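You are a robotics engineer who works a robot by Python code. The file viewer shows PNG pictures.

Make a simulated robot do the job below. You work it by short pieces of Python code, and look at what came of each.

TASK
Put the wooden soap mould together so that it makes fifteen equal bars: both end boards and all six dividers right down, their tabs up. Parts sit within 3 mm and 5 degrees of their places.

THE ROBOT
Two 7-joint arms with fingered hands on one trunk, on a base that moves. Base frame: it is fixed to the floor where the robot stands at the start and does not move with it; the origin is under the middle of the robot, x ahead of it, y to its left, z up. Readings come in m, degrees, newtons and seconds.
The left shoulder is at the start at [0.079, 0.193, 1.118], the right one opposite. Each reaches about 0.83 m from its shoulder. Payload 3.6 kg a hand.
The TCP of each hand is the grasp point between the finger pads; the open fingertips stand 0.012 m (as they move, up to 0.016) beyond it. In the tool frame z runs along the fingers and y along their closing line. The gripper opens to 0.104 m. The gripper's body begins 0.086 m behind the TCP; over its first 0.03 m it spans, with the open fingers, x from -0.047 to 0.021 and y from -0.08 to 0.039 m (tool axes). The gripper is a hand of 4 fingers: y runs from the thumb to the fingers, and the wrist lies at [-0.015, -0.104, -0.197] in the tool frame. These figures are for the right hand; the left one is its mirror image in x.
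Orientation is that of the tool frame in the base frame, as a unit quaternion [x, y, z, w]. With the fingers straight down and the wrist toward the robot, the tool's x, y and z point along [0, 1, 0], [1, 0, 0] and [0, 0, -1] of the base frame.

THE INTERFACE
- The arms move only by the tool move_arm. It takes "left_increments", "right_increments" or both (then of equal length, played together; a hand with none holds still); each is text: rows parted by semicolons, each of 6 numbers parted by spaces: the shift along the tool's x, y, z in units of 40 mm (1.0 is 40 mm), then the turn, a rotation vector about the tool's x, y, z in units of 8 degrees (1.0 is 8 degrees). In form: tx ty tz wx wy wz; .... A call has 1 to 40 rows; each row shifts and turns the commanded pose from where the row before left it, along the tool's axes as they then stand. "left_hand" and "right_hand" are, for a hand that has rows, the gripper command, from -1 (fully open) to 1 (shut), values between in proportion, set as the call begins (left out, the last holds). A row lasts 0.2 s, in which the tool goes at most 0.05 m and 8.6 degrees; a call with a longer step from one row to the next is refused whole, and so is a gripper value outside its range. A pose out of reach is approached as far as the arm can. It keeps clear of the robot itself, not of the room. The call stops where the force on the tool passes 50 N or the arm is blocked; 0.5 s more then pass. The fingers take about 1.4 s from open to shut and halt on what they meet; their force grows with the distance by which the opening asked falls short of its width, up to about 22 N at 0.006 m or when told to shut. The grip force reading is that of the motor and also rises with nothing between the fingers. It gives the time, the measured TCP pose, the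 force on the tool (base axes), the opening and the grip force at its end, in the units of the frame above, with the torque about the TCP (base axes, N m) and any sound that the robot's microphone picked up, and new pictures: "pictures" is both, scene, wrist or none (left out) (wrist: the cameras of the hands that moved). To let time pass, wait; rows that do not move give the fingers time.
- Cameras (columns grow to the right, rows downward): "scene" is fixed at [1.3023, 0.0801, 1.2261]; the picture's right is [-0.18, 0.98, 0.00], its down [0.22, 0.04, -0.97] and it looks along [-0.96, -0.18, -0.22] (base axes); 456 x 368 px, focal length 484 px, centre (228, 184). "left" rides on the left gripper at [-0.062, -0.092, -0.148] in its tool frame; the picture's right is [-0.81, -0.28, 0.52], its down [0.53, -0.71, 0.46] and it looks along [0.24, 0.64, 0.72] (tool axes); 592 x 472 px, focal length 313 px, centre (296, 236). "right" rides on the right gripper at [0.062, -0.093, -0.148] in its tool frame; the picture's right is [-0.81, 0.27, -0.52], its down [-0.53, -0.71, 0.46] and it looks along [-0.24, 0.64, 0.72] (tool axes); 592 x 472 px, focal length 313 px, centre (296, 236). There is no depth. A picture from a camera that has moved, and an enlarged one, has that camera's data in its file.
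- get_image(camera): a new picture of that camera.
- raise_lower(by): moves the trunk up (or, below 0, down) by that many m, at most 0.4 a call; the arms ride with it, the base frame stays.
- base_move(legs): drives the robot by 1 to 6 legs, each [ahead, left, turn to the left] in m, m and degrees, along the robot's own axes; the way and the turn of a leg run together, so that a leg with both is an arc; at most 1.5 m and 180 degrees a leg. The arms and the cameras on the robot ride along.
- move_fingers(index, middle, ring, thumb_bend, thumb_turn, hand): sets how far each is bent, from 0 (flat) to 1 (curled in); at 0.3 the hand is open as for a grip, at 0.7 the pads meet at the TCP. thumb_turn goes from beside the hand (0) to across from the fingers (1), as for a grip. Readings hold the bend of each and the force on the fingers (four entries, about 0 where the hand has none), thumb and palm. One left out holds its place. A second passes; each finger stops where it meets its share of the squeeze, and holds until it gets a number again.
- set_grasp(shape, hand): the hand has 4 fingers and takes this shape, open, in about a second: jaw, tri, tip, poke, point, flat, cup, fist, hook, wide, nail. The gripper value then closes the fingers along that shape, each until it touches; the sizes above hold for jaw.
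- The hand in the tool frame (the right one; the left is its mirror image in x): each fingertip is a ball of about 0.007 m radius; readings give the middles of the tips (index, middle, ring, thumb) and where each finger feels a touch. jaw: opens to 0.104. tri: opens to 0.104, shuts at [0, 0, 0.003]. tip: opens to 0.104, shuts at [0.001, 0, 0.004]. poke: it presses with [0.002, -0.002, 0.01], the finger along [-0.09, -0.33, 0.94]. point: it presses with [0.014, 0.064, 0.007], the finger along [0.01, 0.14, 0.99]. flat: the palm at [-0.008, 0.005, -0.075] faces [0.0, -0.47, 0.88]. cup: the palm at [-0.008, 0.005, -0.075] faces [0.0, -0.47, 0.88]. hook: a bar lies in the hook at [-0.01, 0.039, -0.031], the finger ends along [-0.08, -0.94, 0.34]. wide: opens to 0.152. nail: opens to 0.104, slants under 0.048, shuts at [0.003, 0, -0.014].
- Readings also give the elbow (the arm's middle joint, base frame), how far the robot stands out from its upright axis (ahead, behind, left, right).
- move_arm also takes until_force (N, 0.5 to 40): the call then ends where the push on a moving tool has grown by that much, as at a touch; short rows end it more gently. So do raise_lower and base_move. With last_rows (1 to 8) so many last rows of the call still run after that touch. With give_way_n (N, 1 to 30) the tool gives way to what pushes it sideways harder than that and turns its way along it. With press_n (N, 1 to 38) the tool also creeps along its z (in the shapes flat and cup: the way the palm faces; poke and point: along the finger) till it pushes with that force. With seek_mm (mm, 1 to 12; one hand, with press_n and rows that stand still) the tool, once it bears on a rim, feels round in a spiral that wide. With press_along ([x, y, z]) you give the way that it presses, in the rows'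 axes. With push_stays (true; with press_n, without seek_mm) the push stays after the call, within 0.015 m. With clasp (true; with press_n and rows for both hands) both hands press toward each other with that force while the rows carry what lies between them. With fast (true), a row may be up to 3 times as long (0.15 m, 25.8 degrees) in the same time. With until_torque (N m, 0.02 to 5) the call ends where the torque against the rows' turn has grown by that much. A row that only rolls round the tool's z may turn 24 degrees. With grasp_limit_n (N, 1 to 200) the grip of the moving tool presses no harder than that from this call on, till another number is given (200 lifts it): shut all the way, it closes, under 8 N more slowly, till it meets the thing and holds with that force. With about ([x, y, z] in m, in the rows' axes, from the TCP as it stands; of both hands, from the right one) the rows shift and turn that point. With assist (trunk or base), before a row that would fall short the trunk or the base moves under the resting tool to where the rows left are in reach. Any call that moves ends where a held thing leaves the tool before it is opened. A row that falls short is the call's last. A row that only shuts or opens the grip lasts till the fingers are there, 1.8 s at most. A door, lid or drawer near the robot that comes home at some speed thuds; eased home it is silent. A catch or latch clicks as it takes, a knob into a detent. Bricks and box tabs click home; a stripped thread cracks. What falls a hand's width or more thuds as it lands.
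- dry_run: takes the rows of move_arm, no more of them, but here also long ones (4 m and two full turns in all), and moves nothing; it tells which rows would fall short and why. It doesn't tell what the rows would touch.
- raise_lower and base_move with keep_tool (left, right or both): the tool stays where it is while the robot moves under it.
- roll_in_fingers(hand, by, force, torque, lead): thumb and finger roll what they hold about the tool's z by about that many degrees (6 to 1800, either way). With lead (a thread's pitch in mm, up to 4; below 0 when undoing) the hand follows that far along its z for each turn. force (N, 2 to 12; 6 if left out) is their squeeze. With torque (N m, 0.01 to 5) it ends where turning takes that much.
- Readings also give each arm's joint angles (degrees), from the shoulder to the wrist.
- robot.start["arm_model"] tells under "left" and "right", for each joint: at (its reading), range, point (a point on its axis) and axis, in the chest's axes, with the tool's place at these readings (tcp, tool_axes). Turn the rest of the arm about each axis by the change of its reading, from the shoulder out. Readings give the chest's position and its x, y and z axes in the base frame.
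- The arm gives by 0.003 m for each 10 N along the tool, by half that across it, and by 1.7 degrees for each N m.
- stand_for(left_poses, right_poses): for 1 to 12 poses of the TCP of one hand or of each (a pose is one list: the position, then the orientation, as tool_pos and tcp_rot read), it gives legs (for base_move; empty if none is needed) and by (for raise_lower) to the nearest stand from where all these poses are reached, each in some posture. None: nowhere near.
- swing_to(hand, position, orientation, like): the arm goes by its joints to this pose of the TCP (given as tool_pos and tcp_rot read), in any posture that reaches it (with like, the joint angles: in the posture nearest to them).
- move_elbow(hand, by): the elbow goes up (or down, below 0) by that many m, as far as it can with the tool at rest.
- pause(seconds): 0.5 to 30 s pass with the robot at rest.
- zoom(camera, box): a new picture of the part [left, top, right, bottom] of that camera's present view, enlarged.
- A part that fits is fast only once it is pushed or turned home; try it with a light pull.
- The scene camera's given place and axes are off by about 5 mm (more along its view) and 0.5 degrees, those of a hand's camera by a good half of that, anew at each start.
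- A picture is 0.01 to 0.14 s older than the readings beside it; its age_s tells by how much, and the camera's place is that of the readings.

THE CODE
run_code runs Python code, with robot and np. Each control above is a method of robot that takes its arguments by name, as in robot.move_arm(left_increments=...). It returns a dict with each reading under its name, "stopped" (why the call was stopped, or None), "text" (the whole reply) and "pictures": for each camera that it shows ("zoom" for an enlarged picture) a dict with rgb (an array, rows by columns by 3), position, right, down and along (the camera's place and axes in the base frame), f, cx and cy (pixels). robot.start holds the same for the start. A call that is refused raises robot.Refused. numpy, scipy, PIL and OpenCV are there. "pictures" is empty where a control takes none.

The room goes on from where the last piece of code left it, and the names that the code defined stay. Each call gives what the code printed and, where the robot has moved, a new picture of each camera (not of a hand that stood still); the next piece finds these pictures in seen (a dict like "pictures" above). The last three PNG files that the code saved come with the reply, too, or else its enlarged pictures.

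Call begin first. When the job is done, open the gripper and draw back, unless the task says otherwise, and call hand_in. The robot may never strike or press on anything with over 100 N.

Request:
begin()

```text
The code runs in /workdir/runs/start0.
clock: 0.0
left_tool_pos: [0.5138, 0.1949, 1.1614]
left_tcp_rot: [0.707, 0.707, 0.001, 0.0]
left_force: [0.1, -0.4, -0.7]
left_moment: [-0.02, 0.01, 0.0]
left_width: 0.1041
left_gripper_force: 0.0
left_shape: jaw
left_bend: [0.3, 0.3, 0.3, 0.3, 0.97]
left_finger forces: [0.0, 0.0, 0.0, 0.1, 0.0, 0.0]
left_fingertips: [[-0.0063, 0.0579, 0.0028], [0.0112, 0.0591, 0.0037], [0.0279, 0.0601, 0.0004], [0.0004, -0.0591, 0.0023]]
left_joint angles: [124.1, 43.0, -44.0, 106.0, 70.0, -115.2, 48.3]
left_elbow: [0.3219, 0.3919, 1.1483]
right_tool_pos: [0.4012, -0.2747, 1.2072]
right_tcp_rot: [0.707, 0.707, 0.0, 0.0]
right_force: [-1.1, -0.1, -0.3]
right_moment: [0.02, -0.02, 0.0]
right_width: 0.1039
right_gripper_force: 0.0
right_shape: jaw
right_bend: [0.3, 0.3, 0.3, 0.3, 0.97]
right_finger forces: [0.0, 0.0, 0.0, 0.0, 0.0, 0.0]
right_fingertips: [[0.0057, 0.0583, 0.003], [-0.0108, 0.0595, 0.0051], [-0.0283, 0.0586, 0.0003], [-0.0004, -0.0592, 0.0014]]
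right_joint angles: [36.6, 119.8, 37.3, 115.1, 113.3, -80.9, 40.5]
right_elbow: [0.0865, -0.4574, 1.2883]
trunk travel left (down, up): [-0.35, 0.186]
robot x, y, heading: [0.0008, 0.0021, 0.1]
stands out: [0.589, 0.273, 0.469, 0.532]
chest position: [0.0628, 0.0008, 1.1275]
chest axes: [[0.8515, 0.0, -0.5243], [0.0, 1.0, 0.0], [0.5243, 0.0, 0.8515]]
at 0 s; pictures: scene, right, left
```

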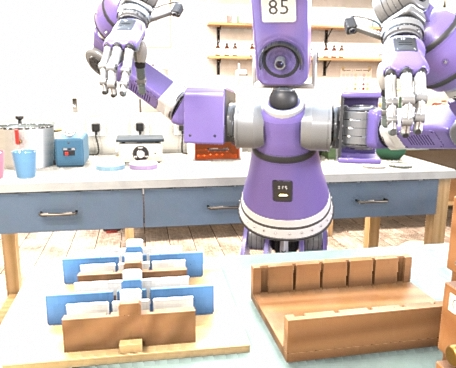

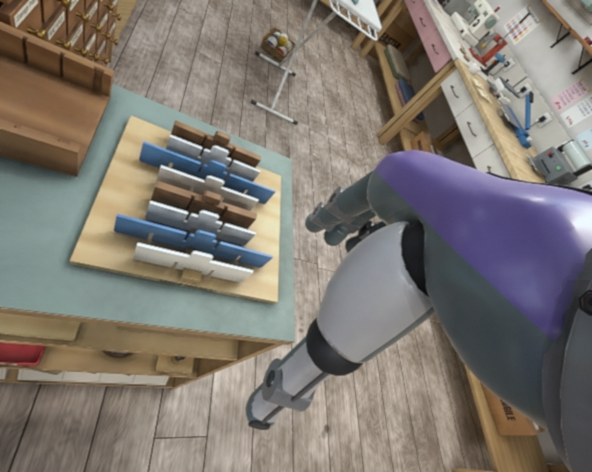

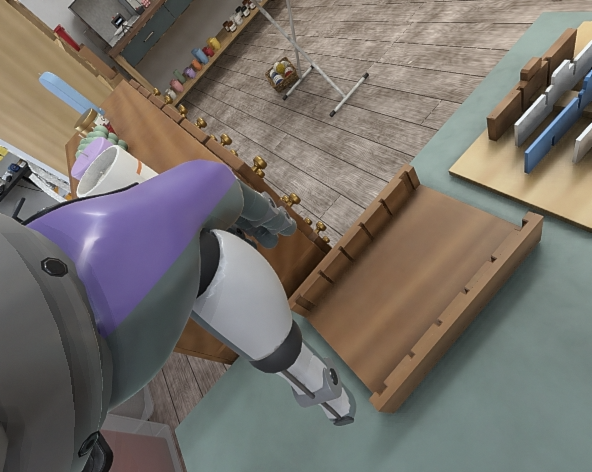

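```python
import numpy as np, cv2
from PIL import Image
print(robot.start.keys())
print(robot.start['arm_model'])
for k,v in robot.start['pictures'].items():
    print(k,{a:b for a,b in v.items() if a!='rgb'})
a=robot.zoom(camera='scene',box=[20,220,240,368])
b=robot.zoom(camera='scene',box=[236,220,456,368])
c=robot.zoom(camera='right',box=[90,100,300,310])
print(a['text'])
print({k:v for k,v in a['pictures']['zoom'].items() if k!='rgb'}, a['pictures']['zoom']['rgb'].shape)
```

```text
dict_keys(['stopped', 'text', 'clock', 'left_tool_pos', 'left_tcp_rot', 'left_force', 'left_moment', 'left_width', 'left_gripper_force', 'left_shape', 'left_bend', 'left_finger forces', 'left_fingertips', 'left_joint angles', 'left_elbow', 'right_tool_pos', 'right_tcp_rot', 'right_force', 'right_moment', 'right_width', 'right_gripper_force', 'right_shape', 'right_bend', 'right_finger forces', 'right_fingertips', 'right_joint angles', 'right_elbow', 'trunk travel left (down, up)', 'robot x, y, heading', 'stands out', 'chest position', 'chest axes', 'pictures', 'arm_model'])
{'left': {'at': [124.09, 43.02, -44.02, 105.98, 70.01, -115.17, 48.34], 'range': [[-66.0, 170.0], [-23.0, 147.0], [-147.0, 147.0], [2.0, 144.0], [-164.0, 164.0], [-115.0, 115.0], [-172.0, 172.0]], 'point': [[0.02, 0.1246, 0.0], [0.02, 0.1926, 0.0], [0.0767, 0.2565, 0.0384], [0.2086, 0.3906, 0.153], [0.2092, 0.3434, 0.2373], [0.1746, 0.2109, 0.3773], [0.2258, 0.2109, 0.3573]], 'axis': [[0.0, -1.0, 0.0], [-0.5605, 0.0, 0.8282], [-0.6055, -0.6822, -0.4098], [0.7958, -0.5258, -0.3005], [0.1767, 0.6762, -0.7152], [-0.2723, -0.6647, -0.6957], [-0.9312, 0.0, 0.3645]], 'slides': [False, False, False, False, False, False, False], 'tcp': [0.367, 0.1959, 0.2641], 'tool_axes': [[0.0, 1.0, 0.0001], [0.8515, 0.0, 0.5243], [0.5243, 0.0001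, -0.8515]]}, 'right': {'at': [36.63, 119.81, 37.26, 115.14, 113.35, -80.94, 40.51], 'range': [[-66.0, 170.0], [-23.0, 147.0], [-147.0, 147.0], [2.0, 144.0], [-164.0, 164.0], [-115.0, 115.0], [-172.0, 172.0]], 'point': [[0.02, -0.1246, 0.0], [0.02, -0.1926, 0.0], [-0.0078, -0.2738, 0.0373], [-0.0631, -0.4545, 0.1506], [-0.0281, -0.4146, 0.2314], [0.0542, -0.2891, 0.3572], [0.1054, -0.2891, 0.3371]], 'axis': [[0.0, -1.0, 0.0], [-0.8025, 0.0, -0.5967], [-0.2967, -0.8676, 0.399], [-0.8979, 0.3957, 0.1929], [0.4205, 0.6411, 0.6421], [0.2361, -0.7606, 0.6048], [0.9313, -0.0005, -0.3642]], 'slides': [False, False, False, False, False, False, False], 'tcp': [0.2466, -0.2742, 0.2441], 'tool_axes': [[0.0006, 1.0, 0.0002], [0.8513, -0.0006, 0.5246], [0.5246, -0.0001, -0.8513]]}}
scene {'position': array([1.3023, 0.0801, 1.2261]), 'right': array([-0.1799,  0.9837,  0.    ]), 'down': array([ 0.2188,  0.04  , -0.975 ]), 'along': array([-0.9591, -0.1754, -0.2224]), 'f': 483.5, 'cx': 228.0, 'cy': 184.0, 'age_s': 0.078}
right {'position': array([ 0.3077, -0.2118,  1.3556]), 'right': array([ 0.2754, -0.811 ,  0.5162]), 'down': array([-0.7142, -0.532 , -0.4547]), 'along': array([ 0.6435, -0.2434, -0.7257]), 'f': 313.4, 'cx': 296.0, 'cy': 236.0, 'age_s': 0.043}
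left {'position': array([0.4202, 0.1338, 1.3092]), 'right': array([-0.2741, -0.8105, -0.5177]), 'down': array([-0.7129,  0.5325, -0.4563]), 'along': array([ 0.6455,  0.2441, -0.7237]), 'f': 313.4, 'cx': 296.0, 'cy': 236.0, 'age_s': 0.035}
2.07 times; it has an f, cx and cy of its own
{'position': array([1.3023, 0.0801, 1.2261]), 'right': array([-0.1799,  0.9837,  0.    ]), 'down': array([ 0.2188,  0.04  , -0.975 ]), 'along': array([-0.9591, -0.1754, -0.2224]), 'f': 1002.1, 'cx': 431.1, 'cy': -13.4, 'age_s': 0.078} (368, 456, 3)
at 0 s; pictures: 002_zoom.png, 003_zoom.png, 004_zoom.png
```

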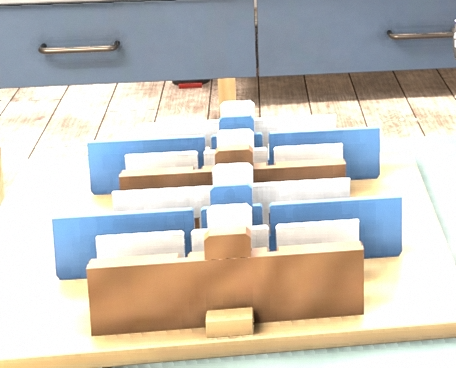

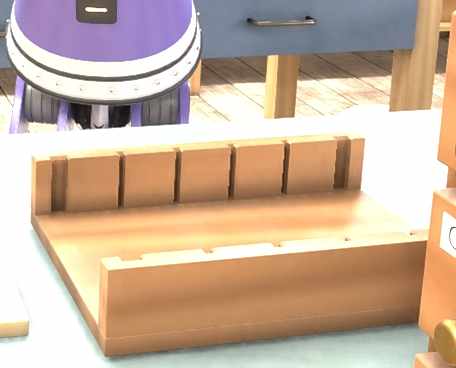

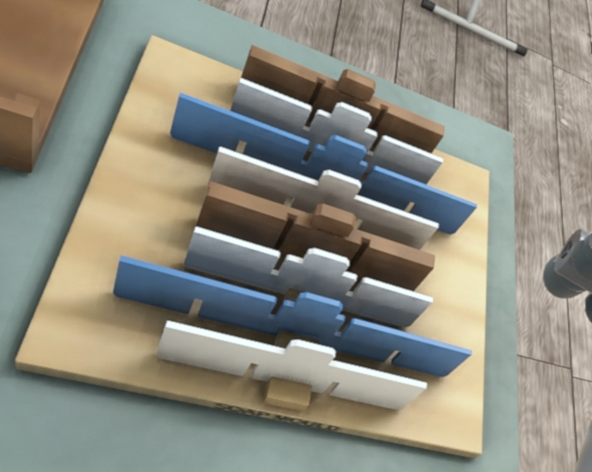

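```python
from scipy.spatial.transform import Rotation as Rot
from scipy.optimize import least_squares
np.set_printoptions(precision=4,suppress=True,linewidth=160)
def ray(p,u,v):
    d=np.array(p['along'])+np.array(p['right'])*(u-p['cx'])/p['f']+np.array(p['down'])*(v-p['cy'])/p['f']
    return np.array(p['position']),d/np.linalg.norm(d)
def onz(p,u,v,z):
    o,d=ray(p,u,v); return o+d*(z-o[2])/d[2]
def onplane(p,u,v,pt,n):
    o,d=ray(p,u,v); return o+d*np.dot(np.array(pt)-o,n)/np.dot(d,n)
def proj(p,X):
    X=np.array(X)-p['position']; z=X@p['along']
    return np.stack([p['cx']+p['f']*(X@p['right'])/z,p['cy']+p['f']*(X@p['down'])/z],-1)
def tri(obs):
    A=np.zeros((3,3));b=np.zeros(3)
    for p,u,v in obs:
        o,d=ray(p,u,v);M=np.eye(3)-np.outer(d,d);A+=M;b+=M@o
    X=np.linalg.solve(A,b)
    return X,[np.round(proj(p,X)-[u,v],1) for p,u,v in obs]
def save(p,name,s=1,box=None):
    im=p['rgb'] if isinstance(p,dict) else p
    if box is not None: im=im[box[1]:box[3],box[0]:box[2]]
    im=cv2.resize(np.ascontiguousarray(im),None,fx=s,fy=s,interpolation=cv2.INTER_CUBIC)
    Image.fromarray(im).save(name)
S0=robot.start['pictures']
za=a['pictures']['zoom'];zb=b['pictures']['zoom'];zc=c['pictures']['zoom']
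# far end board top corners
print(tri([(za,363,243),(zc,251,46)]))
print(tri([(za,88,259),(zc,444,124)]))
print(tri([(za,228,229),(zc,357,76)]))
print(tri([(za,238,102),(zc,311,346)]))
# mould
print(tri([(zb,32,155),(S0['left'],543,216)]))
print(tri([(zb,363,135),(S0['left'],383,402)]))
print(tri([(zb,106,261),(S0['left'],410,165)]))
print(tri([(zb,106,356),(S0['right'],109,96)]))
print(tri([(zb,32,222),(S0['right'],77,175)]))
```

```text
(array([ 0.7524, -0.0636,  0.9347]), [array([-0.8,  0. ]), array([-0.6, -0.4])])
(array([ 0.8057, -0.2194,  0.9377]), [array([-3.8, -1.1]), array([-2.6, -0.3])])
(array([ 0.7782, -0.1408,  0.95  ]), [array([-1.3, -0.2]), array([-1. , -0.3])])
(array([ 0.5434, -0.2247,  0.9437]), [array([-0.8, -0.1]), array([-1.1, -0.3])])
(array([ 0.5842, -0.0137,  0.9284]), [array([-0.6, -0.3]), array([-0.5,  0.3])])
(array([0.4873, 0.2425, 0.9246]), [array([-5.3,  0.8]), array([-3.6,  1. ])])
(array([0.7497, 0.0538, 0.9325]), [array([0.3, 0. ]), array([ 0.1, -0.1])])
(array([0.7646, 0.0588, 0.88  ]), [array([ 4.7, -1.6]), array([1.6, 1.1])])
(array([ 0.5911, -0.0094,  0.8767]), [array([ 2.9, -0.8]), array([1.7, 0.8])])
at 0 s; pictures: none, as the robot has not moved
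```

```python
last=robot.start
def upd(r):
    global last
    last=r; return r
def pose(h='right',r=None):
    r=r or last
    return np.array(r[h+'_tool_pos']),Rot.from_quat(r[h+'_tcp_rot'])
R0=Rot.from_matrix(np.array([[0,1,0],[1,0,0],[0,0,-1.]]).T)
def Rdown(yaw,pitch=0,roll=0):
    # yaw about base z; pitch about tool x; roll about tool y
    return Rot.from_euler('z',yaw,degrees=True)*R0*Rot.from_euler('x',pitch,degrees=True)*Rot.from_euler('y',roll,degrees=True)
def rows_to(p0,r0,wps,step=0.035,astep=7):
    rows=[]
    for p1,r1 in wps:
        p1=np.array(p1,float)
        rv=(r0.inv()*r1).as_rotvec()
        n=int(max(1,np.ceil(np.linalg.norm(p1-p0)/step),np.ceil(np.degrees(np.linalg.norm(rv))/astep)))
        for i in range(n):
            rc=r0*Rot.from_rotvec(rv*i/n)
            t=rc.inv().apply((p1-p0)/n)/0.04
            rows.append(list(t)+list(np.degrees(rv)/n/8))
        p0,r0=p1,r1
    return rows
def fmt(rows): return '; '.join(' '.join('%.5f'%x for x in r) for r in rows)
def brief(r,h='right'):
    p,q=pose(h,r)
    e=(q*R0.inv()).as_euler('ZYX',degrees=True)
    print('t',r['clock'],h,'p',p,'ypr',np.round(e,2),'F',r[h+'_force'],'M',r[h+'_moment'],'w',r[h+'_width'],'g',r[h+'_gripper_force'],'stop',r['stopped'])
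def go(p,R,h='right',step=0.035,astep=7,grip=None,pics='none',quiet=False,via=[],still=0,**kw):
    p0,r0=pose(h)
    rows=rows_to(p0,r0,list(via)+[(p,R)],step,astep)+[[0]*6]*still
    for i in range(0,len(rows),40):
        k={h+'_increments':fmt(rows[i:i+40]),'pictures':pics}
        if grip is not None:k[h+'_hand']=grip
        r=upd(robot.move_arm(**k,**kw))
        if r['stopped']:break
    if not quiet: brief(r,h)
    return r
def dry(wps,h='right'):
    p0,r0=pose(h)
    rows=rows_to(p0,r0,wps,0.08,15)
    r=robot.dry_run(**{h+'_increments':fmt(rows)})
    print(r['text'])
    return r
views=[]
def snap(cam='right',name=None,s=2):
    r=robot.get_image(camera=cam);p=r['pictures'][cam]
    p['tcp']=pose(cam) if cam!='scene' else None; p['cam']=cam
    views.append(p)
    if name: save(p,name,s)
    print('view',len(views)-1,cam,p['position'])
    return p
dry([([0.58,-0.25,1.08],Rdown(19))])
for yaw in (19,109,-71):
    for P in ([0.62,0.15,0.95],[0.66,0.04,0.95],[0.58,0.26,0.95],[0.78,-0.14,0.95],[0.54,-0.22,0.95]):
        print(yaw,P,robot.stand_for(right_poses=[list(P)+list(Rdown(yaw).as_quat())])['text'])
```

```text
every row is in reach
right fingertips at the last pose, as now bent (base frame): [[0.632, -0.225, 1.076], [0.638, -0.241, 1.075], [0.644, -0.257, 1.079], [0.523, -0.269, 1.077]]
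19 [0.62, 0.15, 0.95] legs: [[0.0, 0.0, 15.0]]
by: 0.0
19 [0.66, 0.04, 0.95] legs: [[0.0, 0.0, 15.0]]
by: 0.0
19 [0.58, 0.26, 0.95] legs: [[0.0, 0.15, 0.0]]
by: 0.0
19 [0.78, -0.14, 0.95] legs: [[0.075, -0.075, 0.0], [0.0, 0.0, 15.0]]
by: 0.0
19 [0.54, -0.22, 0.95] legs: []
by: 0.0
109 [0.62, 0.15, 0.95] legs: [[0.0, 0.0, 60.0]]
by: 0.0
109 [0.66, 0.04, 0.95] legs: [[0.075, -0.075, 0.0], [0.0, 0.0, 30.0]]
by: 0.0
109 [0.58, 0.26, 0.95] legs: [[0.0, 0.15, 0.0], [0.0, 0.0, 30.0]]
by: 0.0
109 [0.78, -0.14, 0.95] legs: [[0.15, -0.225, 0.0], [0.0, 0.0, 60.0]]
by: 0.0
109 [0.54, -0.22, 0.95] legs: [[0.075, -0.075, 0.0]]
by: 0.0
-71 [0.62, 0.15, 0.95] legs: [[0.0, 0.15, 0.0], [0.0, 0.0, 30.0]]
by: 0.0
-71 [0.66, 0.04, 0.95] legs: [[0.0, 0.075, 0.0], [0.0, 0.0, 30.0]]
by: 0.0
-71 [0.58, 0.26, 0.95] legs: [[0.0, 0.15, 0.0], [0.0, 0.0, 30.0]]
by: 0.0
-71 [0.78, -0.14, 0.95] legs: [[0.075, -0.075, 0.0], [0.0, 0.0, 60.0]]
by: 0.0
-71 [0.54, -0.22, 0.95] legs: []
by: 0.0
at 0 s; pictures: scene
```

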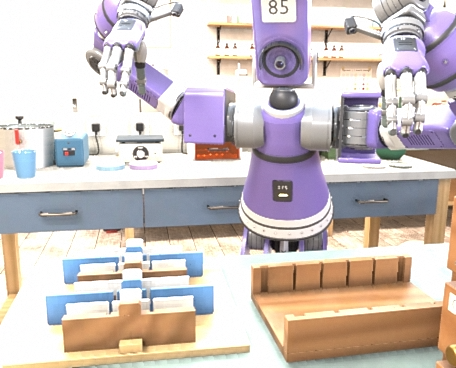

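```python
for uv in [(293,340),(0,307),(291,158),(113,85)]:
    print(onz(S0['right'],*uv,0.875))
for uv in [(178,428),(410,163),(543,13),(280,315)]:
    print(onz(S0['left'],*uv,0.875))
print('rack',[onz(S0['right'],*uv,0.89) for uv in [(71,262),(278,298),(281,169),(132,116)]])
AM=robot.start['arm_model']
def fk_chest(h,q):
    m=AM[h];R=np.eye(3);t=np.zeros(3);axs=[];pts=[]
    for i in range(7):
        a=np.array(m['axis'][i]);a=a/np.linalg.norm(a);p=np.array(m['point'][i])
        axs.append(R@a);pts.append(R@p+t)
        Ri=Rot.from_rotvec(a*np.radians(q[i]-m['at'][i])).as_matrix()
        t=t+R@(p-Ri@p);R=R@Ri
    return R@np.array(m['tcp'])+t,R@np.array(m['tool_axes']).T,np.array(pts),np.array(axs)
def chest(r=None):
    r=r or last
    return np.array(r['chest position']),np.array(r['chest axes']).T
cp,cR=chest()
for h in('left','right'):
    p,R,pts,axs=fk_chest(h,last[h+'_joint angles']);print(cp+cR@p,cR@R,(cR@pts.T).T+cp)
print(robot.stand_for(right_poses=[[0.62,0.15,0.95]+list(Rdown(19).as_quat()),[0.66,0.04,0.95]+list(Rdown(109).as_quat()),[0.58,0.26,0.95]+list(Rdown(109).as_quat()),[0.78,-0.14,0.95]+list(Rdown(19).as_quat()),[0.54,-0.22,0.95]+list(Rdown(19).as_quat())])['text'])
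print(robot.stand_for(right_poses=[[0.62,0.15,0.95]+list(Rdown(19).as_quat()),[0.66,0.04,0.95]+list(Rdown(-71).as_quat()),[0.58,0.26,0.95]+list(Rdown(-71).as_quat()),[0.78,-0.14,0.95]+list(Rdown(19).as_quat()),[0.54,-0.22,0.95]+list(Rdown(19).as_quat())])['text'])
```

```text
[ 0.5279 -0.4365  0.875 ]
[ 0.3886 -0.065   0.875 ]
[ 0.9401 -0.2877  0.875 ]
[0.7995 0.0775 0.875 ]
[0.5878 0.6041 0.875 ]
[0.8038 0.0396 0.875 ]
[ 0.9242 -0.2824  0.875 ]
[0.6767 0.3581 0.875 ]
rack [array([ 0.4664, -0.0908,  0.89  ]), array([ 0.5756, -0.3782,  0.89  ]), array([ 0.8658, -0.2766,  0.89  ]), array([0.7456, 0.0062, 0.89  ])]
[0.5137 0.1966 1.1601] [[ 0.0008  0.9999  0.0004]
 [ 1.     -0.0008  0.0008]
 [ 0.0008  0.0004 -0.9999]] [[0.0798 0.1254 1.117 ]
 [0.0798 0.1934 1.117 ]
 [0.1483 0.2573 1.12  ]
 [0.3207 0.3913 1.1485]
 [0.3653 0.3441 1.22  ]
 [0.4091 0.2116 1.3573]
 [0.4422 0.2116 1.3135]]
[ 0.4011 -0.2735  1.2064] [[ 0.0006  0.9999  0.0018]
 [ 1.     -0.0006  0.0002]
 [ 0.0001  0.0018 -0.9999]] [[ 0.0798 -0.1238  1.117 ]
 [ 0.0798 -0.1918  1.117 ]
 [ 0.0757 -0.273   1.1633]
 [ 0.0881 -0.4537  1.2888]
 [ 0.1603 -0.4139  1.3393]
 [ 0.2963 -0.2884  1.4034]
 [ 0.3294 -0.2884  1.3595]]
legs: [[0.075, -0.075, 0.0], [0.0, 0.0, 60.0]]
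by: -0.1
legs: [[0.0, 0.0, 60.0]]
by: 0.0
at 0 s; pictures: scene
```

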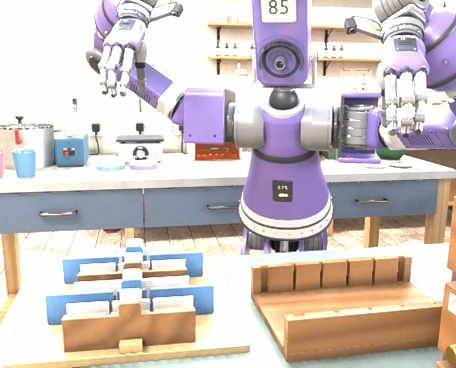

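```python
def ik(h,p,R,cp,cR,q0,margin=0):
    rg=np.array(AM[h]['range']);pc=cR.T@(np.array(p)-cp);Rc=cR.T@R.as_matrix()
    q=np.clip(np.array(q0,float),rg[:,0]+margin,rg[:,1]-margin)
    lo,hi=rg[:,0]+margin,rg[:,1]-margin
    for it in range(80):
        pp,RR,pts,axs=fk_fast(h,q)
        e=np.r_[pc-pp,0.3*Rot.from_matrix(Rc@RR.T).as_rotvec()]
        if np.linalg.norm(e)<3e-4: break
        J=np.vstack([np.cross(axs,pp-pts).T,0.3*axs.T])
        free=np.ones(7,bool)
        for _ in range(3):
            Jf=J*free
            dq=np.degrees(Jf.T@np.linalg.solve(Jf@Jf.T+(1e-4+0.05*e@e)*np.eye(6),e))
            bad=((q<=lo+1e-6)&(dq<0))|((q>=hi-1e-6)&(dq>0))
            if not bad.any():break
            free&=~bad
        dq*=min(1,20/np.abs(dq).max())
        q=np.clip(q+dq,lo,hi)
    return q,np.linalg.norm(e)
_c={}
for h in AM:
    A=np.array(AM[h]['axis']);A/=np.linalg.norm(A,axis=1)[:,None]
    K=[np.array([[0,-a[2],a[1]],[a[2],0,-a[0]],[-a[1],a[0],0]]) for a in A]
    _c[h]=(A,np.array(AM[h]['point']),K,[k@k for k in K],np.array(AM[h]['at']),np.array(AM[h]['tcp']),np.array(AM[h]['tool_axes']).T)
def fk_fast(h,q):
    A,P,K,K2,at,tcp,TA=_c[h];R=np.eye(3);t=np.zeros(3);axs=np.zeros((7,3));pts=np.zeros((7,3));th=np.radians(q-at)
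    for i in range(7):
        axs[i]=R@A[i];pts[i]=R@P[i]+t
        Ri=np.eye(3)+np.sin(th[i])*K[i]+(1-np.cos(th[i]))*K2[i]
        t=t+R@(P[i]-Ri@P[i]);R=R@Ri
    return R@tcp+t,R@TA,pts,axs
rng=np.random.default_rng(0)
def best(h,p,R,cp,cR,n=4):
    rg=np.array(AM[h]['range']);out=None
    seeds=[np.array(last[h+'_joint angles']),np.array([90,30,0,50,90,-80,40.]),np.array([90,60,60,50,60,-80,40.]),np.array([90,30,-40,50,130,-80,40.])][:n]
    for m in (20,12,5,0):
        for s in seeds:
            q,e=ik(h,p,R,cp,cR,s,m)
            if e<1e-3:return m,np.round(q)
    return -1,round(e,3)
def stand(x,y,hd,dz=0):
    Z=Rot.from_euler('z',hd,degrees=True).as_matrix()
    cp0,cR0=chest(robot.start)
    return Z@cp0+[x,y,dz],Z@cR0
T=[([0.778,-0.141,0.945],19),([0.543,-0.225,0.945],19),([0.62,0.15,0.945],19),([0.58,0.26,0.945],109),([0.645,0.08,0.945],109),([0.66,0.04,0.945],-71),([0.58,0.26,1.02],109),([0.778,-0.141,1.02],19),([0.66,0.04,1.02],-71)]
import time
for st in [(0,0,20),(0.02,0,40),(0.02,0.0,60),(0.06,-0.1,50)]:
    t=time.time();print(st)
    for p,y in T: print('  ',p,y,best('right',p,Rdown(y),*stand(*st)))
    print(time.time()-t)
```

```text
(0, 0, 20)
   [0.778, -0.141, 0.945] 19 (20, array([ 97.,  43., -32.,  62.,  51., -77.,   2.]))
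   [0.543, -0.225, 0.945] 19 (12, array([ 27.,  63.,  30., 124.,  64., -90.,  19.]))
   [0.62, 0.15, 0.945] 19 (20, array([ 99.,  21., -51.,  91.,  36., -95.,  48.]))
   [0.58, 0.26, 0.945] 109 (20, array([109.,  -1., -38.,  40.,  71., -90., -57.]))
   [0.645, 0.08, 0.945] 109 (20, array([109.,  24., -48.,  49.,  91., -95., -67.]))
   [0.66, 0.04, 0.945] -71 (12, array([ 137.,   14., -117.,   59.,   87., -103.,  129.]))
   [0.58, 0.26, 1.02] 109 (20, array([119.,  -3., -41.,  34.,  77., -93., -56.]))
   [0.778, -0.141, 1.02] 19 (20, array([108.,  42., -35.,  58.,  52., -84.,   1.]))
   [0.66, 0.04, 1.02] -71 (12, array([ 148.,   10., -127.,   54.,   99., -103.,  123.]))
1.4681012630462646
(0.02, 0, 40)
   [0.778, -0.141, 0.945] 19 (20, array([ 45.,  74.,  12.,  83.,  63., -76.,   9.]))
   [0.543, -0.225, 0.945] 19 (12, array([ -6.,  41.,  81., 131.,  69., -98.,   8.]))
   [0.62, 0.15, 0.945] 19 (20, array([-17., 127.,  42., 114.,  68., -61.,  86.]))
   [0.58, 0.26, 0.945] 109 (20, array([ 93.,  32., -32.,  80.,  79., -93., -37.]))
   [0.645, 0.08, 0.945] 109 (20, array([-23., 117.,  42.,  80., 144., -63., -72.]))
   [0.66, 0.04, 0.945] -71 (12, array([ -26.,  135.,   45.,   89.,   92., -101.,  144.]))
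   [0.58, 0.26, 1.02] 109 (20, array([106.,  35., -41.,  76.,  88., -94., -33.]))
   [0.778, -0.141, 1.02] 19 (20, array([ 29.,  99.,  10.,  79.,  90., -63.,  13.]))
   [0.66, 0.04, 1.02] -71 (5, array([ -12.,  142.,   33.,   86.,  103., -100.,  137.]))
1.2922368049621582
(0.02, 0.0, 60)
   [0.778, -0.141, 0.945] 19 (20, array([ 97., 121., -79.,  84., 101., -44.,   5.]))
   [0.543, -0.225, 0.945] 19 (20, array([-23.,  21., 106., 124.,  77., -94.,  -4.]))
   [0.62, 0.15, 0.945] 19 (12, array([  28.,   69.,   22.,  125.,   48., -100.,   58.]))
   [0.58, 0.26, 0.945] 109 (20, array([ -4., 108.,  27.,  96., 131., -50., -47.]))
   [0.645, 0.08, 0.945] 109 (20, array([ 13.,  71.,  45.,  89., 103., -95., -56.]))
   [0.66, 0.04, 0.945] -71 (20, array([ 17., 119.,  -5., 103.,  93., -95., 145.]))
   [0.58, 0.26, 1.02] 109 (20, array([  2., 110.,  32.,  93., 131., -61., -43.]))
   [0.778, -0.141, 1.02] 19 (20, array([102., 120., -66.,  80.,  96., -61.,   4.]))
   [0.66, 0.04, 1.02] -71 (12, array([  24.,  123.,   -4.,  100.,   97., -102.,  139.]))
0.9193730354309082
(0.06, -0.1, 50)
   [0.778, -0.141, 0.945] 19 (20, array([ 25.,  64.,  38., 101.,  52., -88.,  20.]))
   [0.543, -0.225, 0.945] 19 (-1, np.float64(0.016))
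   [0.62, 0.15, 0.945] 19 (20, array([-24., 127.,  51., 114.,  66., -72.,  95.]))
   [0.58, 0.26, 0.945] 109 (20, array([ 91.,  30., -27.,  81.,  70., -93., -30.]))
   [0.645, 0.08, 0.945] 109 (20, array([-12., 113.,  33.,  92., 138., -53., -59.]))
   [0.66, 0.04, 0.945] -71 (5, array([-18., 142.,  30.,  91., 106., -95., 152.]))
   [0.58, 0.26, 1.02] 109 (20, array([103.,  33., -35.,  78.,  78., -95., -26.]))
   [0.778, -0.141, 1.02] 19 (20, array([ 31.,  74.,  38.,  98.,  59., -94.,  22.]))
   [0.66, 0.04, 1.02] -71 (5, array([ -11.,  142.,   33.,   88.,  108., -103.,  147.]))
2.793025016784668
at 0 s; pictures: none, as the robot has not moved
```

```python
p,q=pose()
d=dry([([0.36,-0.30,1.2],Rdown(0,28))])
if 'every row' in d['text']:
    r=go([0.36,-0.30,1.2],Rdown(0,28))
    print(r['right_joint angles'],r['chest position'])
```

```text
every row is in reach
right fingertips at the last pose, as now bent (base frame): [[0.409, -0.293, 1.169], [0.409, -0.31, 1.168], [0.411, -0.327, 1.172], [0.306, -0.299, 1.225]]
t 1.5 right p [ 0.3584 -0.2998  1.2001] ypr [-0.09 27.97 -0.02] F [0.7, -0.4, 0.3] M [0.0, 0.01, 0.02] w 0.1038 g 0.0 stop None
[28.0, 127.1, 35.2, 99.6, 129.4, -99.5, 29.0] [0.0629, 0.0008, 1.1275]
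at 2 s; pictures: scene, right
```

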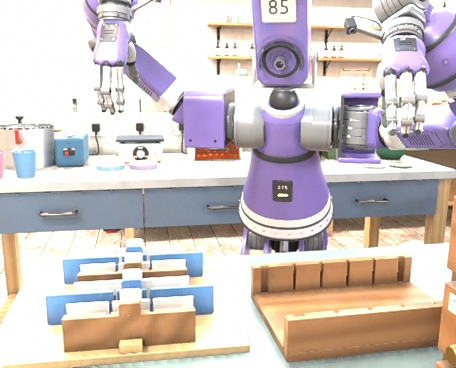

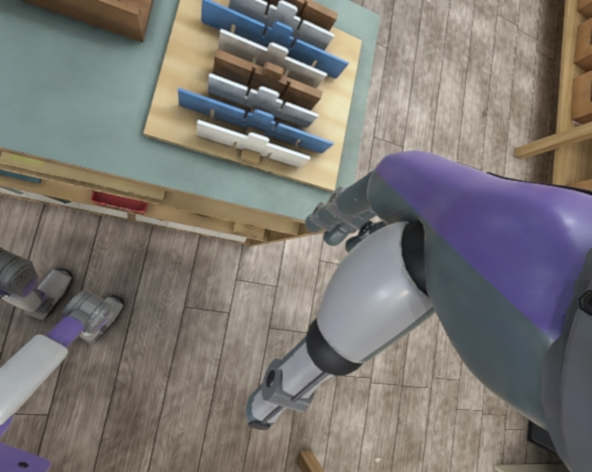

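```python
P=seen['right']
for uv in [(122,302),(70,274),(92,340),(245,243),(0,192)]: print(onz(P,*uv,0.02))
print(last['stands out'])
```

```text
[ 0.0898 -0.1233  0.02  ]
[0.0949 0.0802 0.02  ]
[-0.0726 -0.1117  0.02  ]
[ 0.5271 -0.4046  0.02  ]
[0.2297 0.4157 0.02  ]
[0.589, 0.273, 0.469, 0.509]
at 2 s; pictures: none, as the robot has not moved
```

```python
r=go([0.38,-0.30,1.2],Rdown(0,0))
r=upd(robot.base_move(legs=[[0,0,45]]))
print(r['text'])
d=dry([([0.56,-0.25,1.08],Rdown(19))])
```

```text
t 2.8 right p [ 0.3797 -0.2993  1.1992] ypr [-0.08  0.    0.16] F [0.3, -0.1, -0.3] M [-0.02, 0.02, 0.03] w 0.1038 g 0.0 stop None
clock: 5.4
left_tool_pos: [0.2248, 0.5012, 1.1609]
left_tcp_rot: [0.383, 0.924, 0.0, 0.0]
left_force: [0.2, 0.4, -0.8]
left_moment: [0.0, -0.03, -0.01]
left_width: 0.1041
left_gripper_force: 0.2
left_shape: jaw
left_bend: [0.3, 0.3, 0.3, 0.3, 0.97]
left_finger forces: [0.1, 0.0, 0.0, 0.1, 0.0, 0.0]
left_fingertips: [[-0.0063, 0.0579, 0.0028], [0.0112, 0.0591, 0.0037], [0.0279, 0.0601, 0.0004], [0.0004, -0.0591, 0.0023]]
left_joint angles: [124.1, 43.0, -44.0, 106.0, 70.0, -115.2, 48.3]
left_elbow: [-0.048, 0.5034, 1.1499]
right_tool_pos: [0.4809, 0.0565, 1.1998]
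right_tcp_rot: [0.383, 0.924, 0.0, -0.002]
right_force: [0.2, -0.4, -0.4]
right_moment: [0.05, 0.0, 0.0]
right_width: 0.1038
right_gripper_force: 0.0
right_shape: jaw
right_bend: [0.3, 0.3, 0.3, 0.3, 0.97]
right_finger forces: [0.0, 0.0, 0.1, 0.0, 0.1, 0.0]
right_fingertips: [[0.0057, 0.0583, 0.003], [-0.0108, 0.0595, 0.0051], [-0.0283, 0.0586, 0.0003], [-0.0004, -0.0592, 0.0014]]
right_joint angles: [42.6, 113.3, 34.5, 117.2, 111.5, -86.1, 38.6]
right_elbow: [0.3836, -0.2791, 1.2598]
trunk travel left (down, up): [-0.35, 0.186]
robot x, y, heading: [0.0014, 0.0014, 44.8]
stands out: [0.589, 0.273, 0.469, 0.549]
chest position: [0.0438, 0.0431, 1.1278]
chest axes: [[0.6019, 0.6024, -0.5243], [-0.7074, 0.7069, 0.0001], [0.3707, 0.3708, 0.8515]]
every row is in reach
right fingertips at the last pose, as now bent (base frame): [[0.612, -0.225, 1.077], [0.619, -0.241, 1.076], [0.624, -0.257, 1.08], [0.503, -0.269, 1.078]]
at 5 s; pictures: scene, right, left
```

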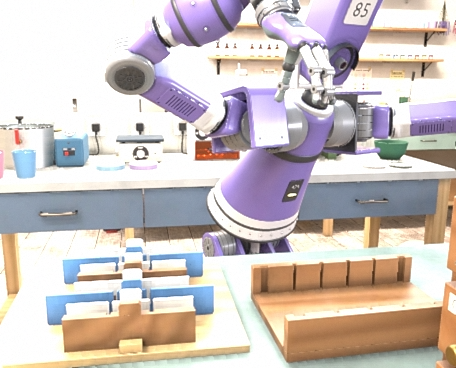

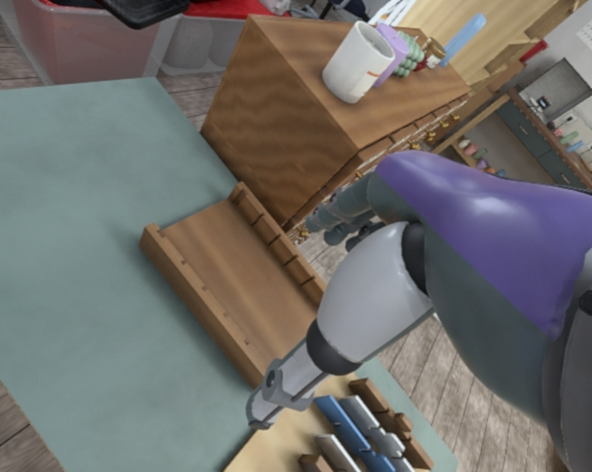

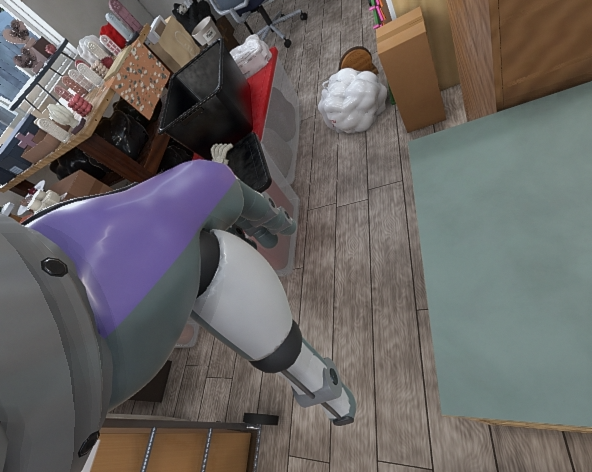

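```python
r=upd(robot.set_grasp(shape='tri',hand='right'))
def viewpose(X,R,d=0.3):
    return np.array(X)+R.apply(-d*np.array([0.11,0.475,0.87])+np.array([-0.062,0.093,0.148])),R
def look(X,R,d=0.3,name=None,s=1.5):
    p,R=viewpose(X,R,d)
    p0,r0=pose()
    t=robot.dry_run(right_increments=fmt(rows_to(p0,r0,[(p,R)],0.08,15)))['text']
    if 'every row' not in t: print(t);return
    go(p,R,still=2);print(last['right_joint angles'])
    return snap('right',name,s)
M=[0.62,0.15,0.92]
look(M,Rdown(19),0.3,'a.png')
look(M,Rdown(65),0.3,'b.png')
look(M,Rdown(109),0.3,'c.png')
```

```text
t 8.2 right p [0.6046 0.0416 1.0326] ypr [18.8  -0.23 -0.12] F [0.1, -0.4, -0.8] M [-0.03, -0.01, -0.01] w 0.1022 g 0.1 stop None
[33.9, 99.3, 14.2, 121.4, 74.6, -80.0, 60.2]
view 0 right [0.4975 0.0708 1.1798]
t 10.4 right p [0.6839 0.0669 1.0309] ypr [64.93  0.07  0.34] F [-0.5, 0.2, 0.8] M [0.04, -0.01, 0.03] w 0.1022 g 0.0 stop None
[6.9, 108.6, 27.5, 86.3, 117.7, -57.1, -18.0]
view 1 right [0.589  0.0097 1.1811]
t 12.7 right p [0.7256 0.1329 1.0337] ypr [108.3    0.04  -0.23] F [0.0, 0.6, 0.0] M [0.02, 0.0, -0.05] w 0.1022 g 0.0 stop None
[-40.4, 140.7, 57.1, 16.0, 151.3, -95.3, -84.6]
view 2 right [0.6937 0.0264 1.1824]
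at 13 s; pictures: scene, right, a.png, b.png, c.png
```

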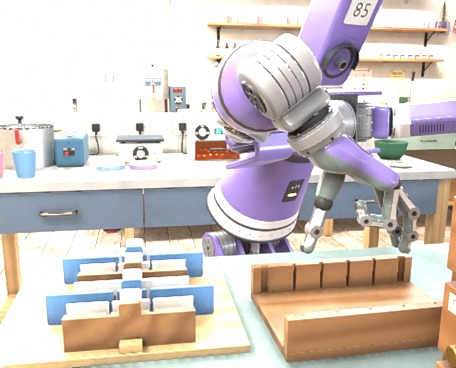

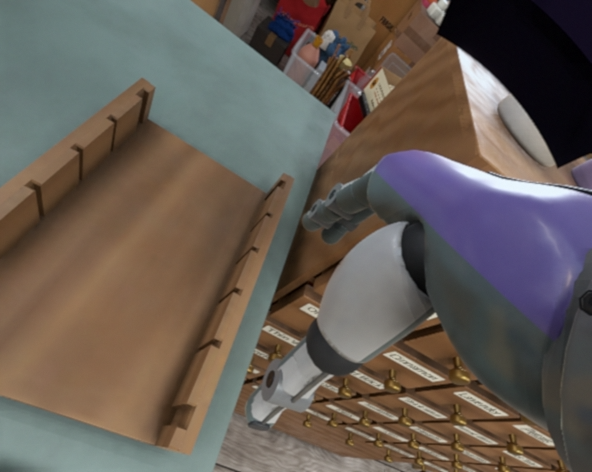

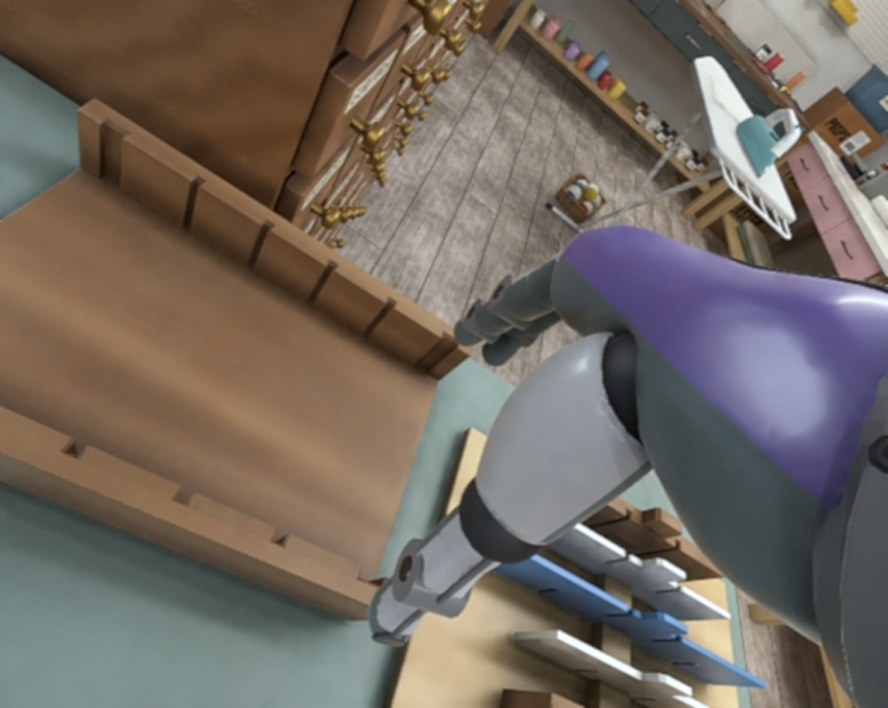

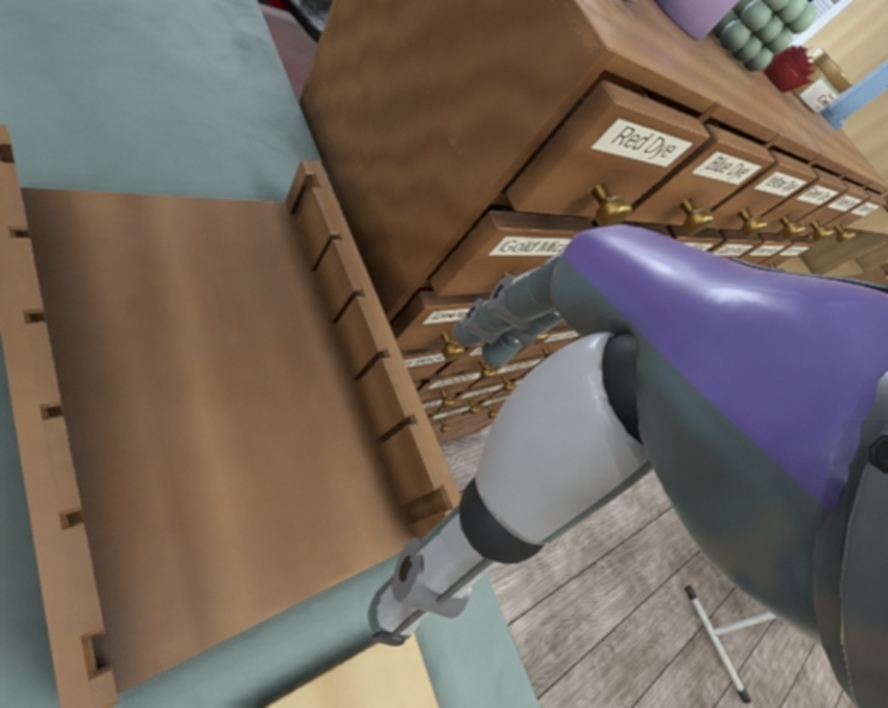

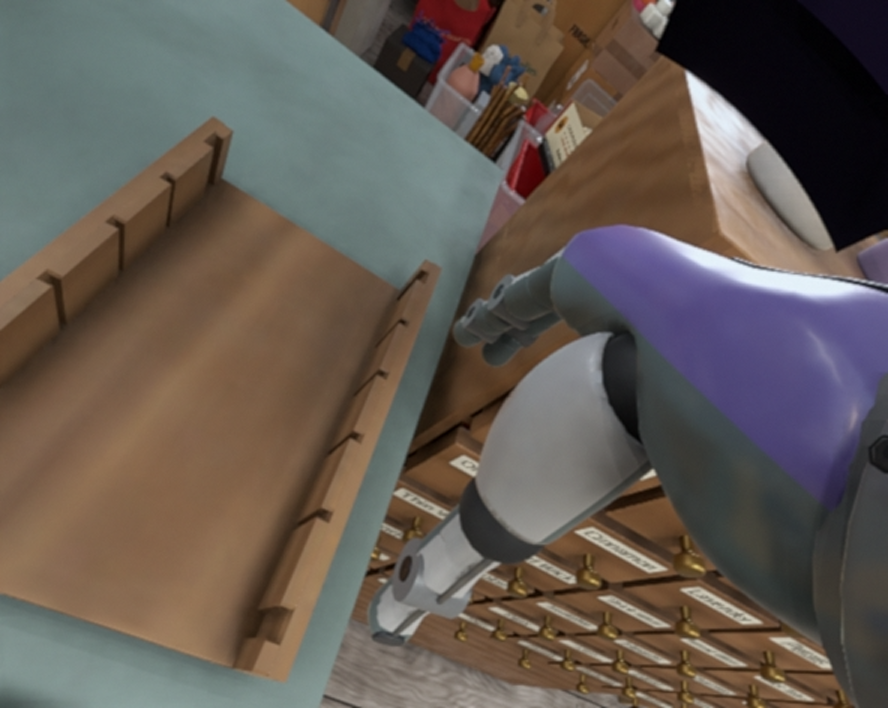

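```python
go([0.64,0.05,1.05],Rdown(50))
print(last['right_joint angles'],last['right_elbow'],last['chest position'])
look([0.62,0.15,0.92],Rdown(-25),0.3,'a.png')
look([0.60,-0.205,0.93],Rdown(19),0.27,'b.png')
look([0.72,-0.16,0.93],Rdown(19),0.27,'c.png')
```

```text
t 15.2 right p [0.6382 0.0519 1.052 ] ypr [49.5  -0.03  0.25] F [-0.5, 0.5, -0.5] M [0.02, 0.0, 0.02] w 0.1022 g 0.1 stop None
[7.6, 95.4, 44.6, 104.2, 91.4, -72.4, 14.5] [0.4366, -0.2702, 1.1531] [0.044, 0.0436, 1.1282]
t 18.2 right p [0.5347 0.0828 1.0322] ypr [-24.75  -0.1   -0.06] F [0.3, -0.4, 0.5] M [0.02, 0.0, -0.01] w 0.1022 g 0.1 stop None
[-0.6, 123.4, 44.3, 125.0, 86.2, -100.9, 123.1]
view 3 right [0.4775 0.1791 1.1793]
t 21.6 right p [ 0.5963 -0.3019  1.017 ] ypr [19.12  0.2   0.28] F [-0.3, 0.4, -0.3] M [-0.03, -0.01, 0.02] w 0.1022 g 0.0 stop None
[-16.0, 54.0, 99.7, 101.6, 74.5, -100.3, -6.9]
view 4 right [ 0.4898 -0.2732  1.1643]
t 23.0 right p [ 0.7174 -0.26    1.018 ] ypr [19.12  0.21 -0.29] F [-1.1, -0.3, 0.9] M [-0.01, 0.01, 0.0] w 0.1022 g 0.0 stop None
[-14.6, 72.3, 84.6, 79.8, 72.7, -86.1, -6.6]
view 5 right [ 0.6109 -0.2301  1.1653]
at 23 s; pictures: scene, right, a.png, b.png, c.png
```

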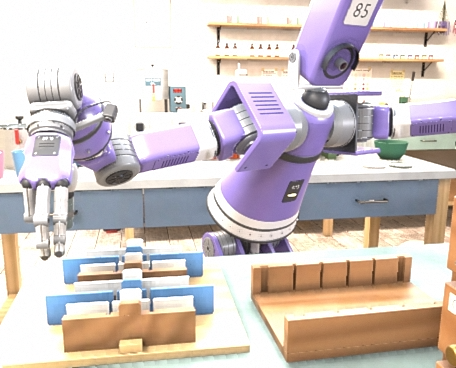

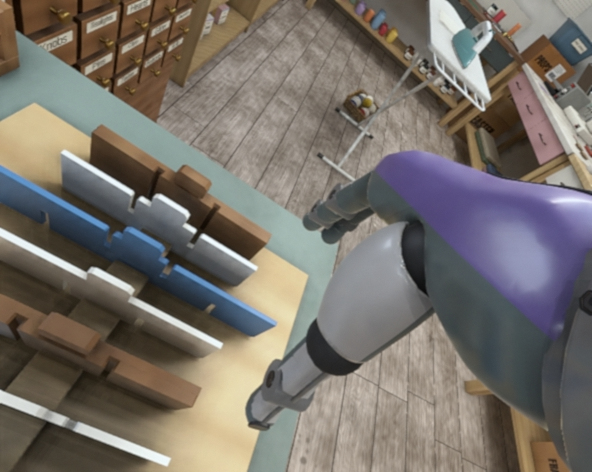

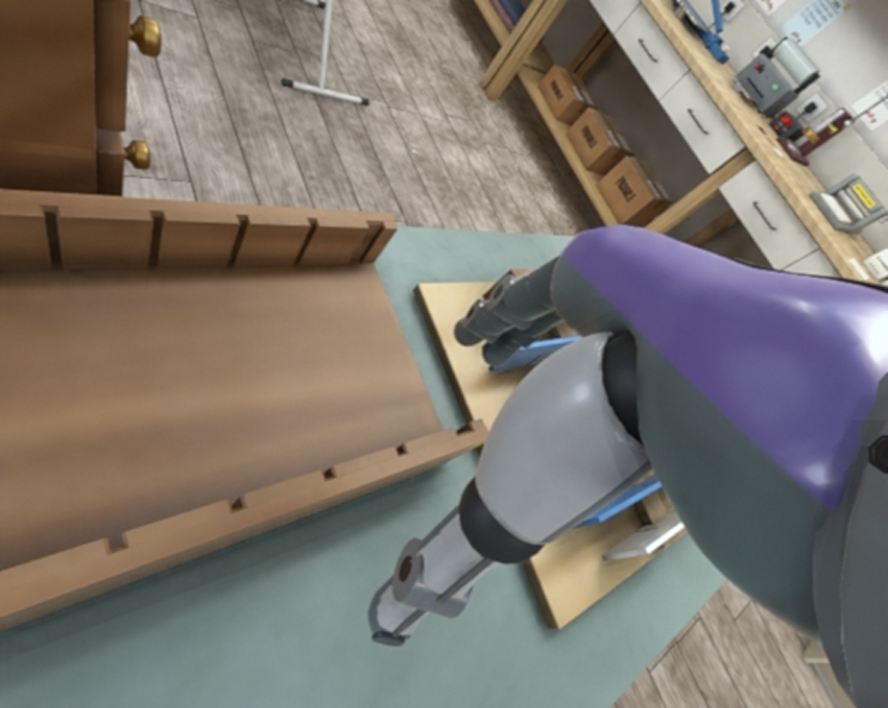

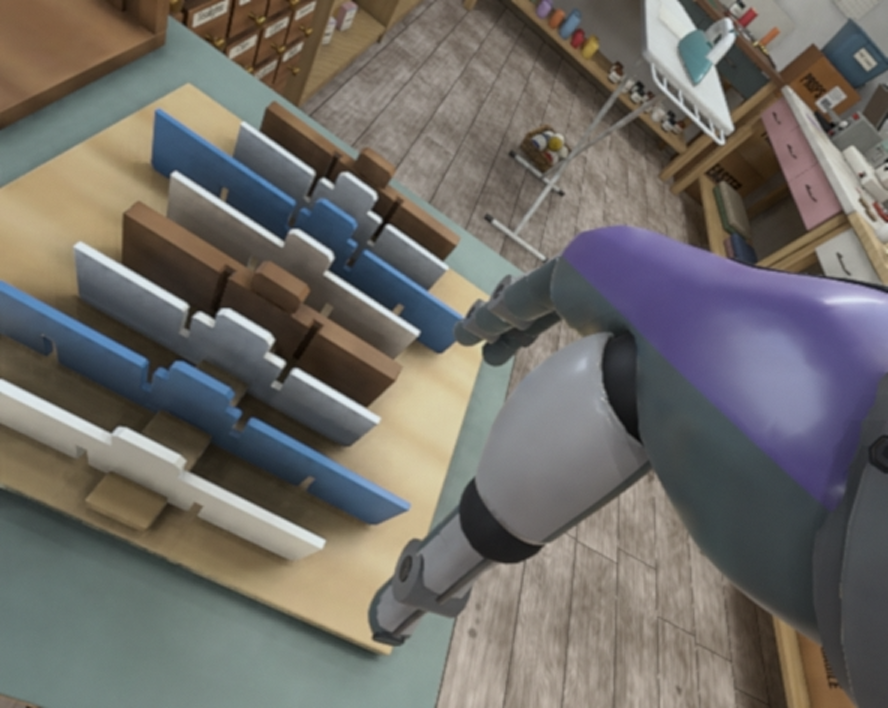

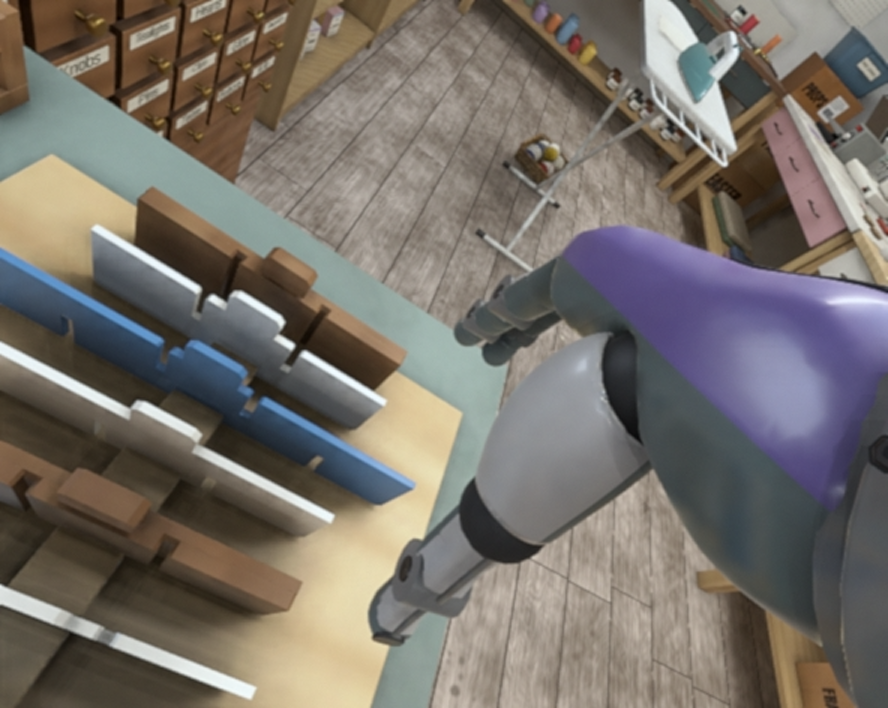

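```python
look([0.68,-0.18,0.93],Rdown(-25),0.33,'a.png')
look([0.66,-0.18,0.93],Rdown(-65),0.33,'b.png')
look([0.63,-0.19,0.93],Rdown(55),0.33,'c.png')
```

```text
t 25.1 right p [ 0.5821 -0.2421  1.0675] ypr [-25.    -0.35  -0.09] F [-1.2, 0.4, -0.2] M [0.03, -0.03, 0.04] w 0.1022 g 0.0 stop None
[-27.6, 63.6, 103.7, 120.8, 59.6, -115.7, 53.1]
view 6 right [ 0.5227 -0.145   1.2156]
right hand would fall short: row 2, 3 (row 2: joint 1, 6 at its end (1 is at the shoulder); short by 0.018 m and 8.0 degrees; another posture of the arm reaches the last pose; with assist the robot looks for a place from which the rows are in reach)
right fingertips at the last pose, as now bent (base frame): [[0.575, -0.212, 1.067], [0.56, -0.22, 1.066], [0.517, -0.168, 1.125], [0.518, -0.109, 1.068]]
t 28.1 right p [ 0.6727 -0.2981  1.0691] ypr [54.98 -0.18  0.18] F [-0.1, 0.0, 0.2] M [-0.02, 0.02, 0.0] w 0.1022 g 0.0 stop None
[-31.1, 79.1, 110.2, 57.5, 90.0, -104.5, -50.3]
view 7 right [ 0.5696 -0.3362  1.2175]
at 28 s; pictures: scene, right, a.png, c.png
```

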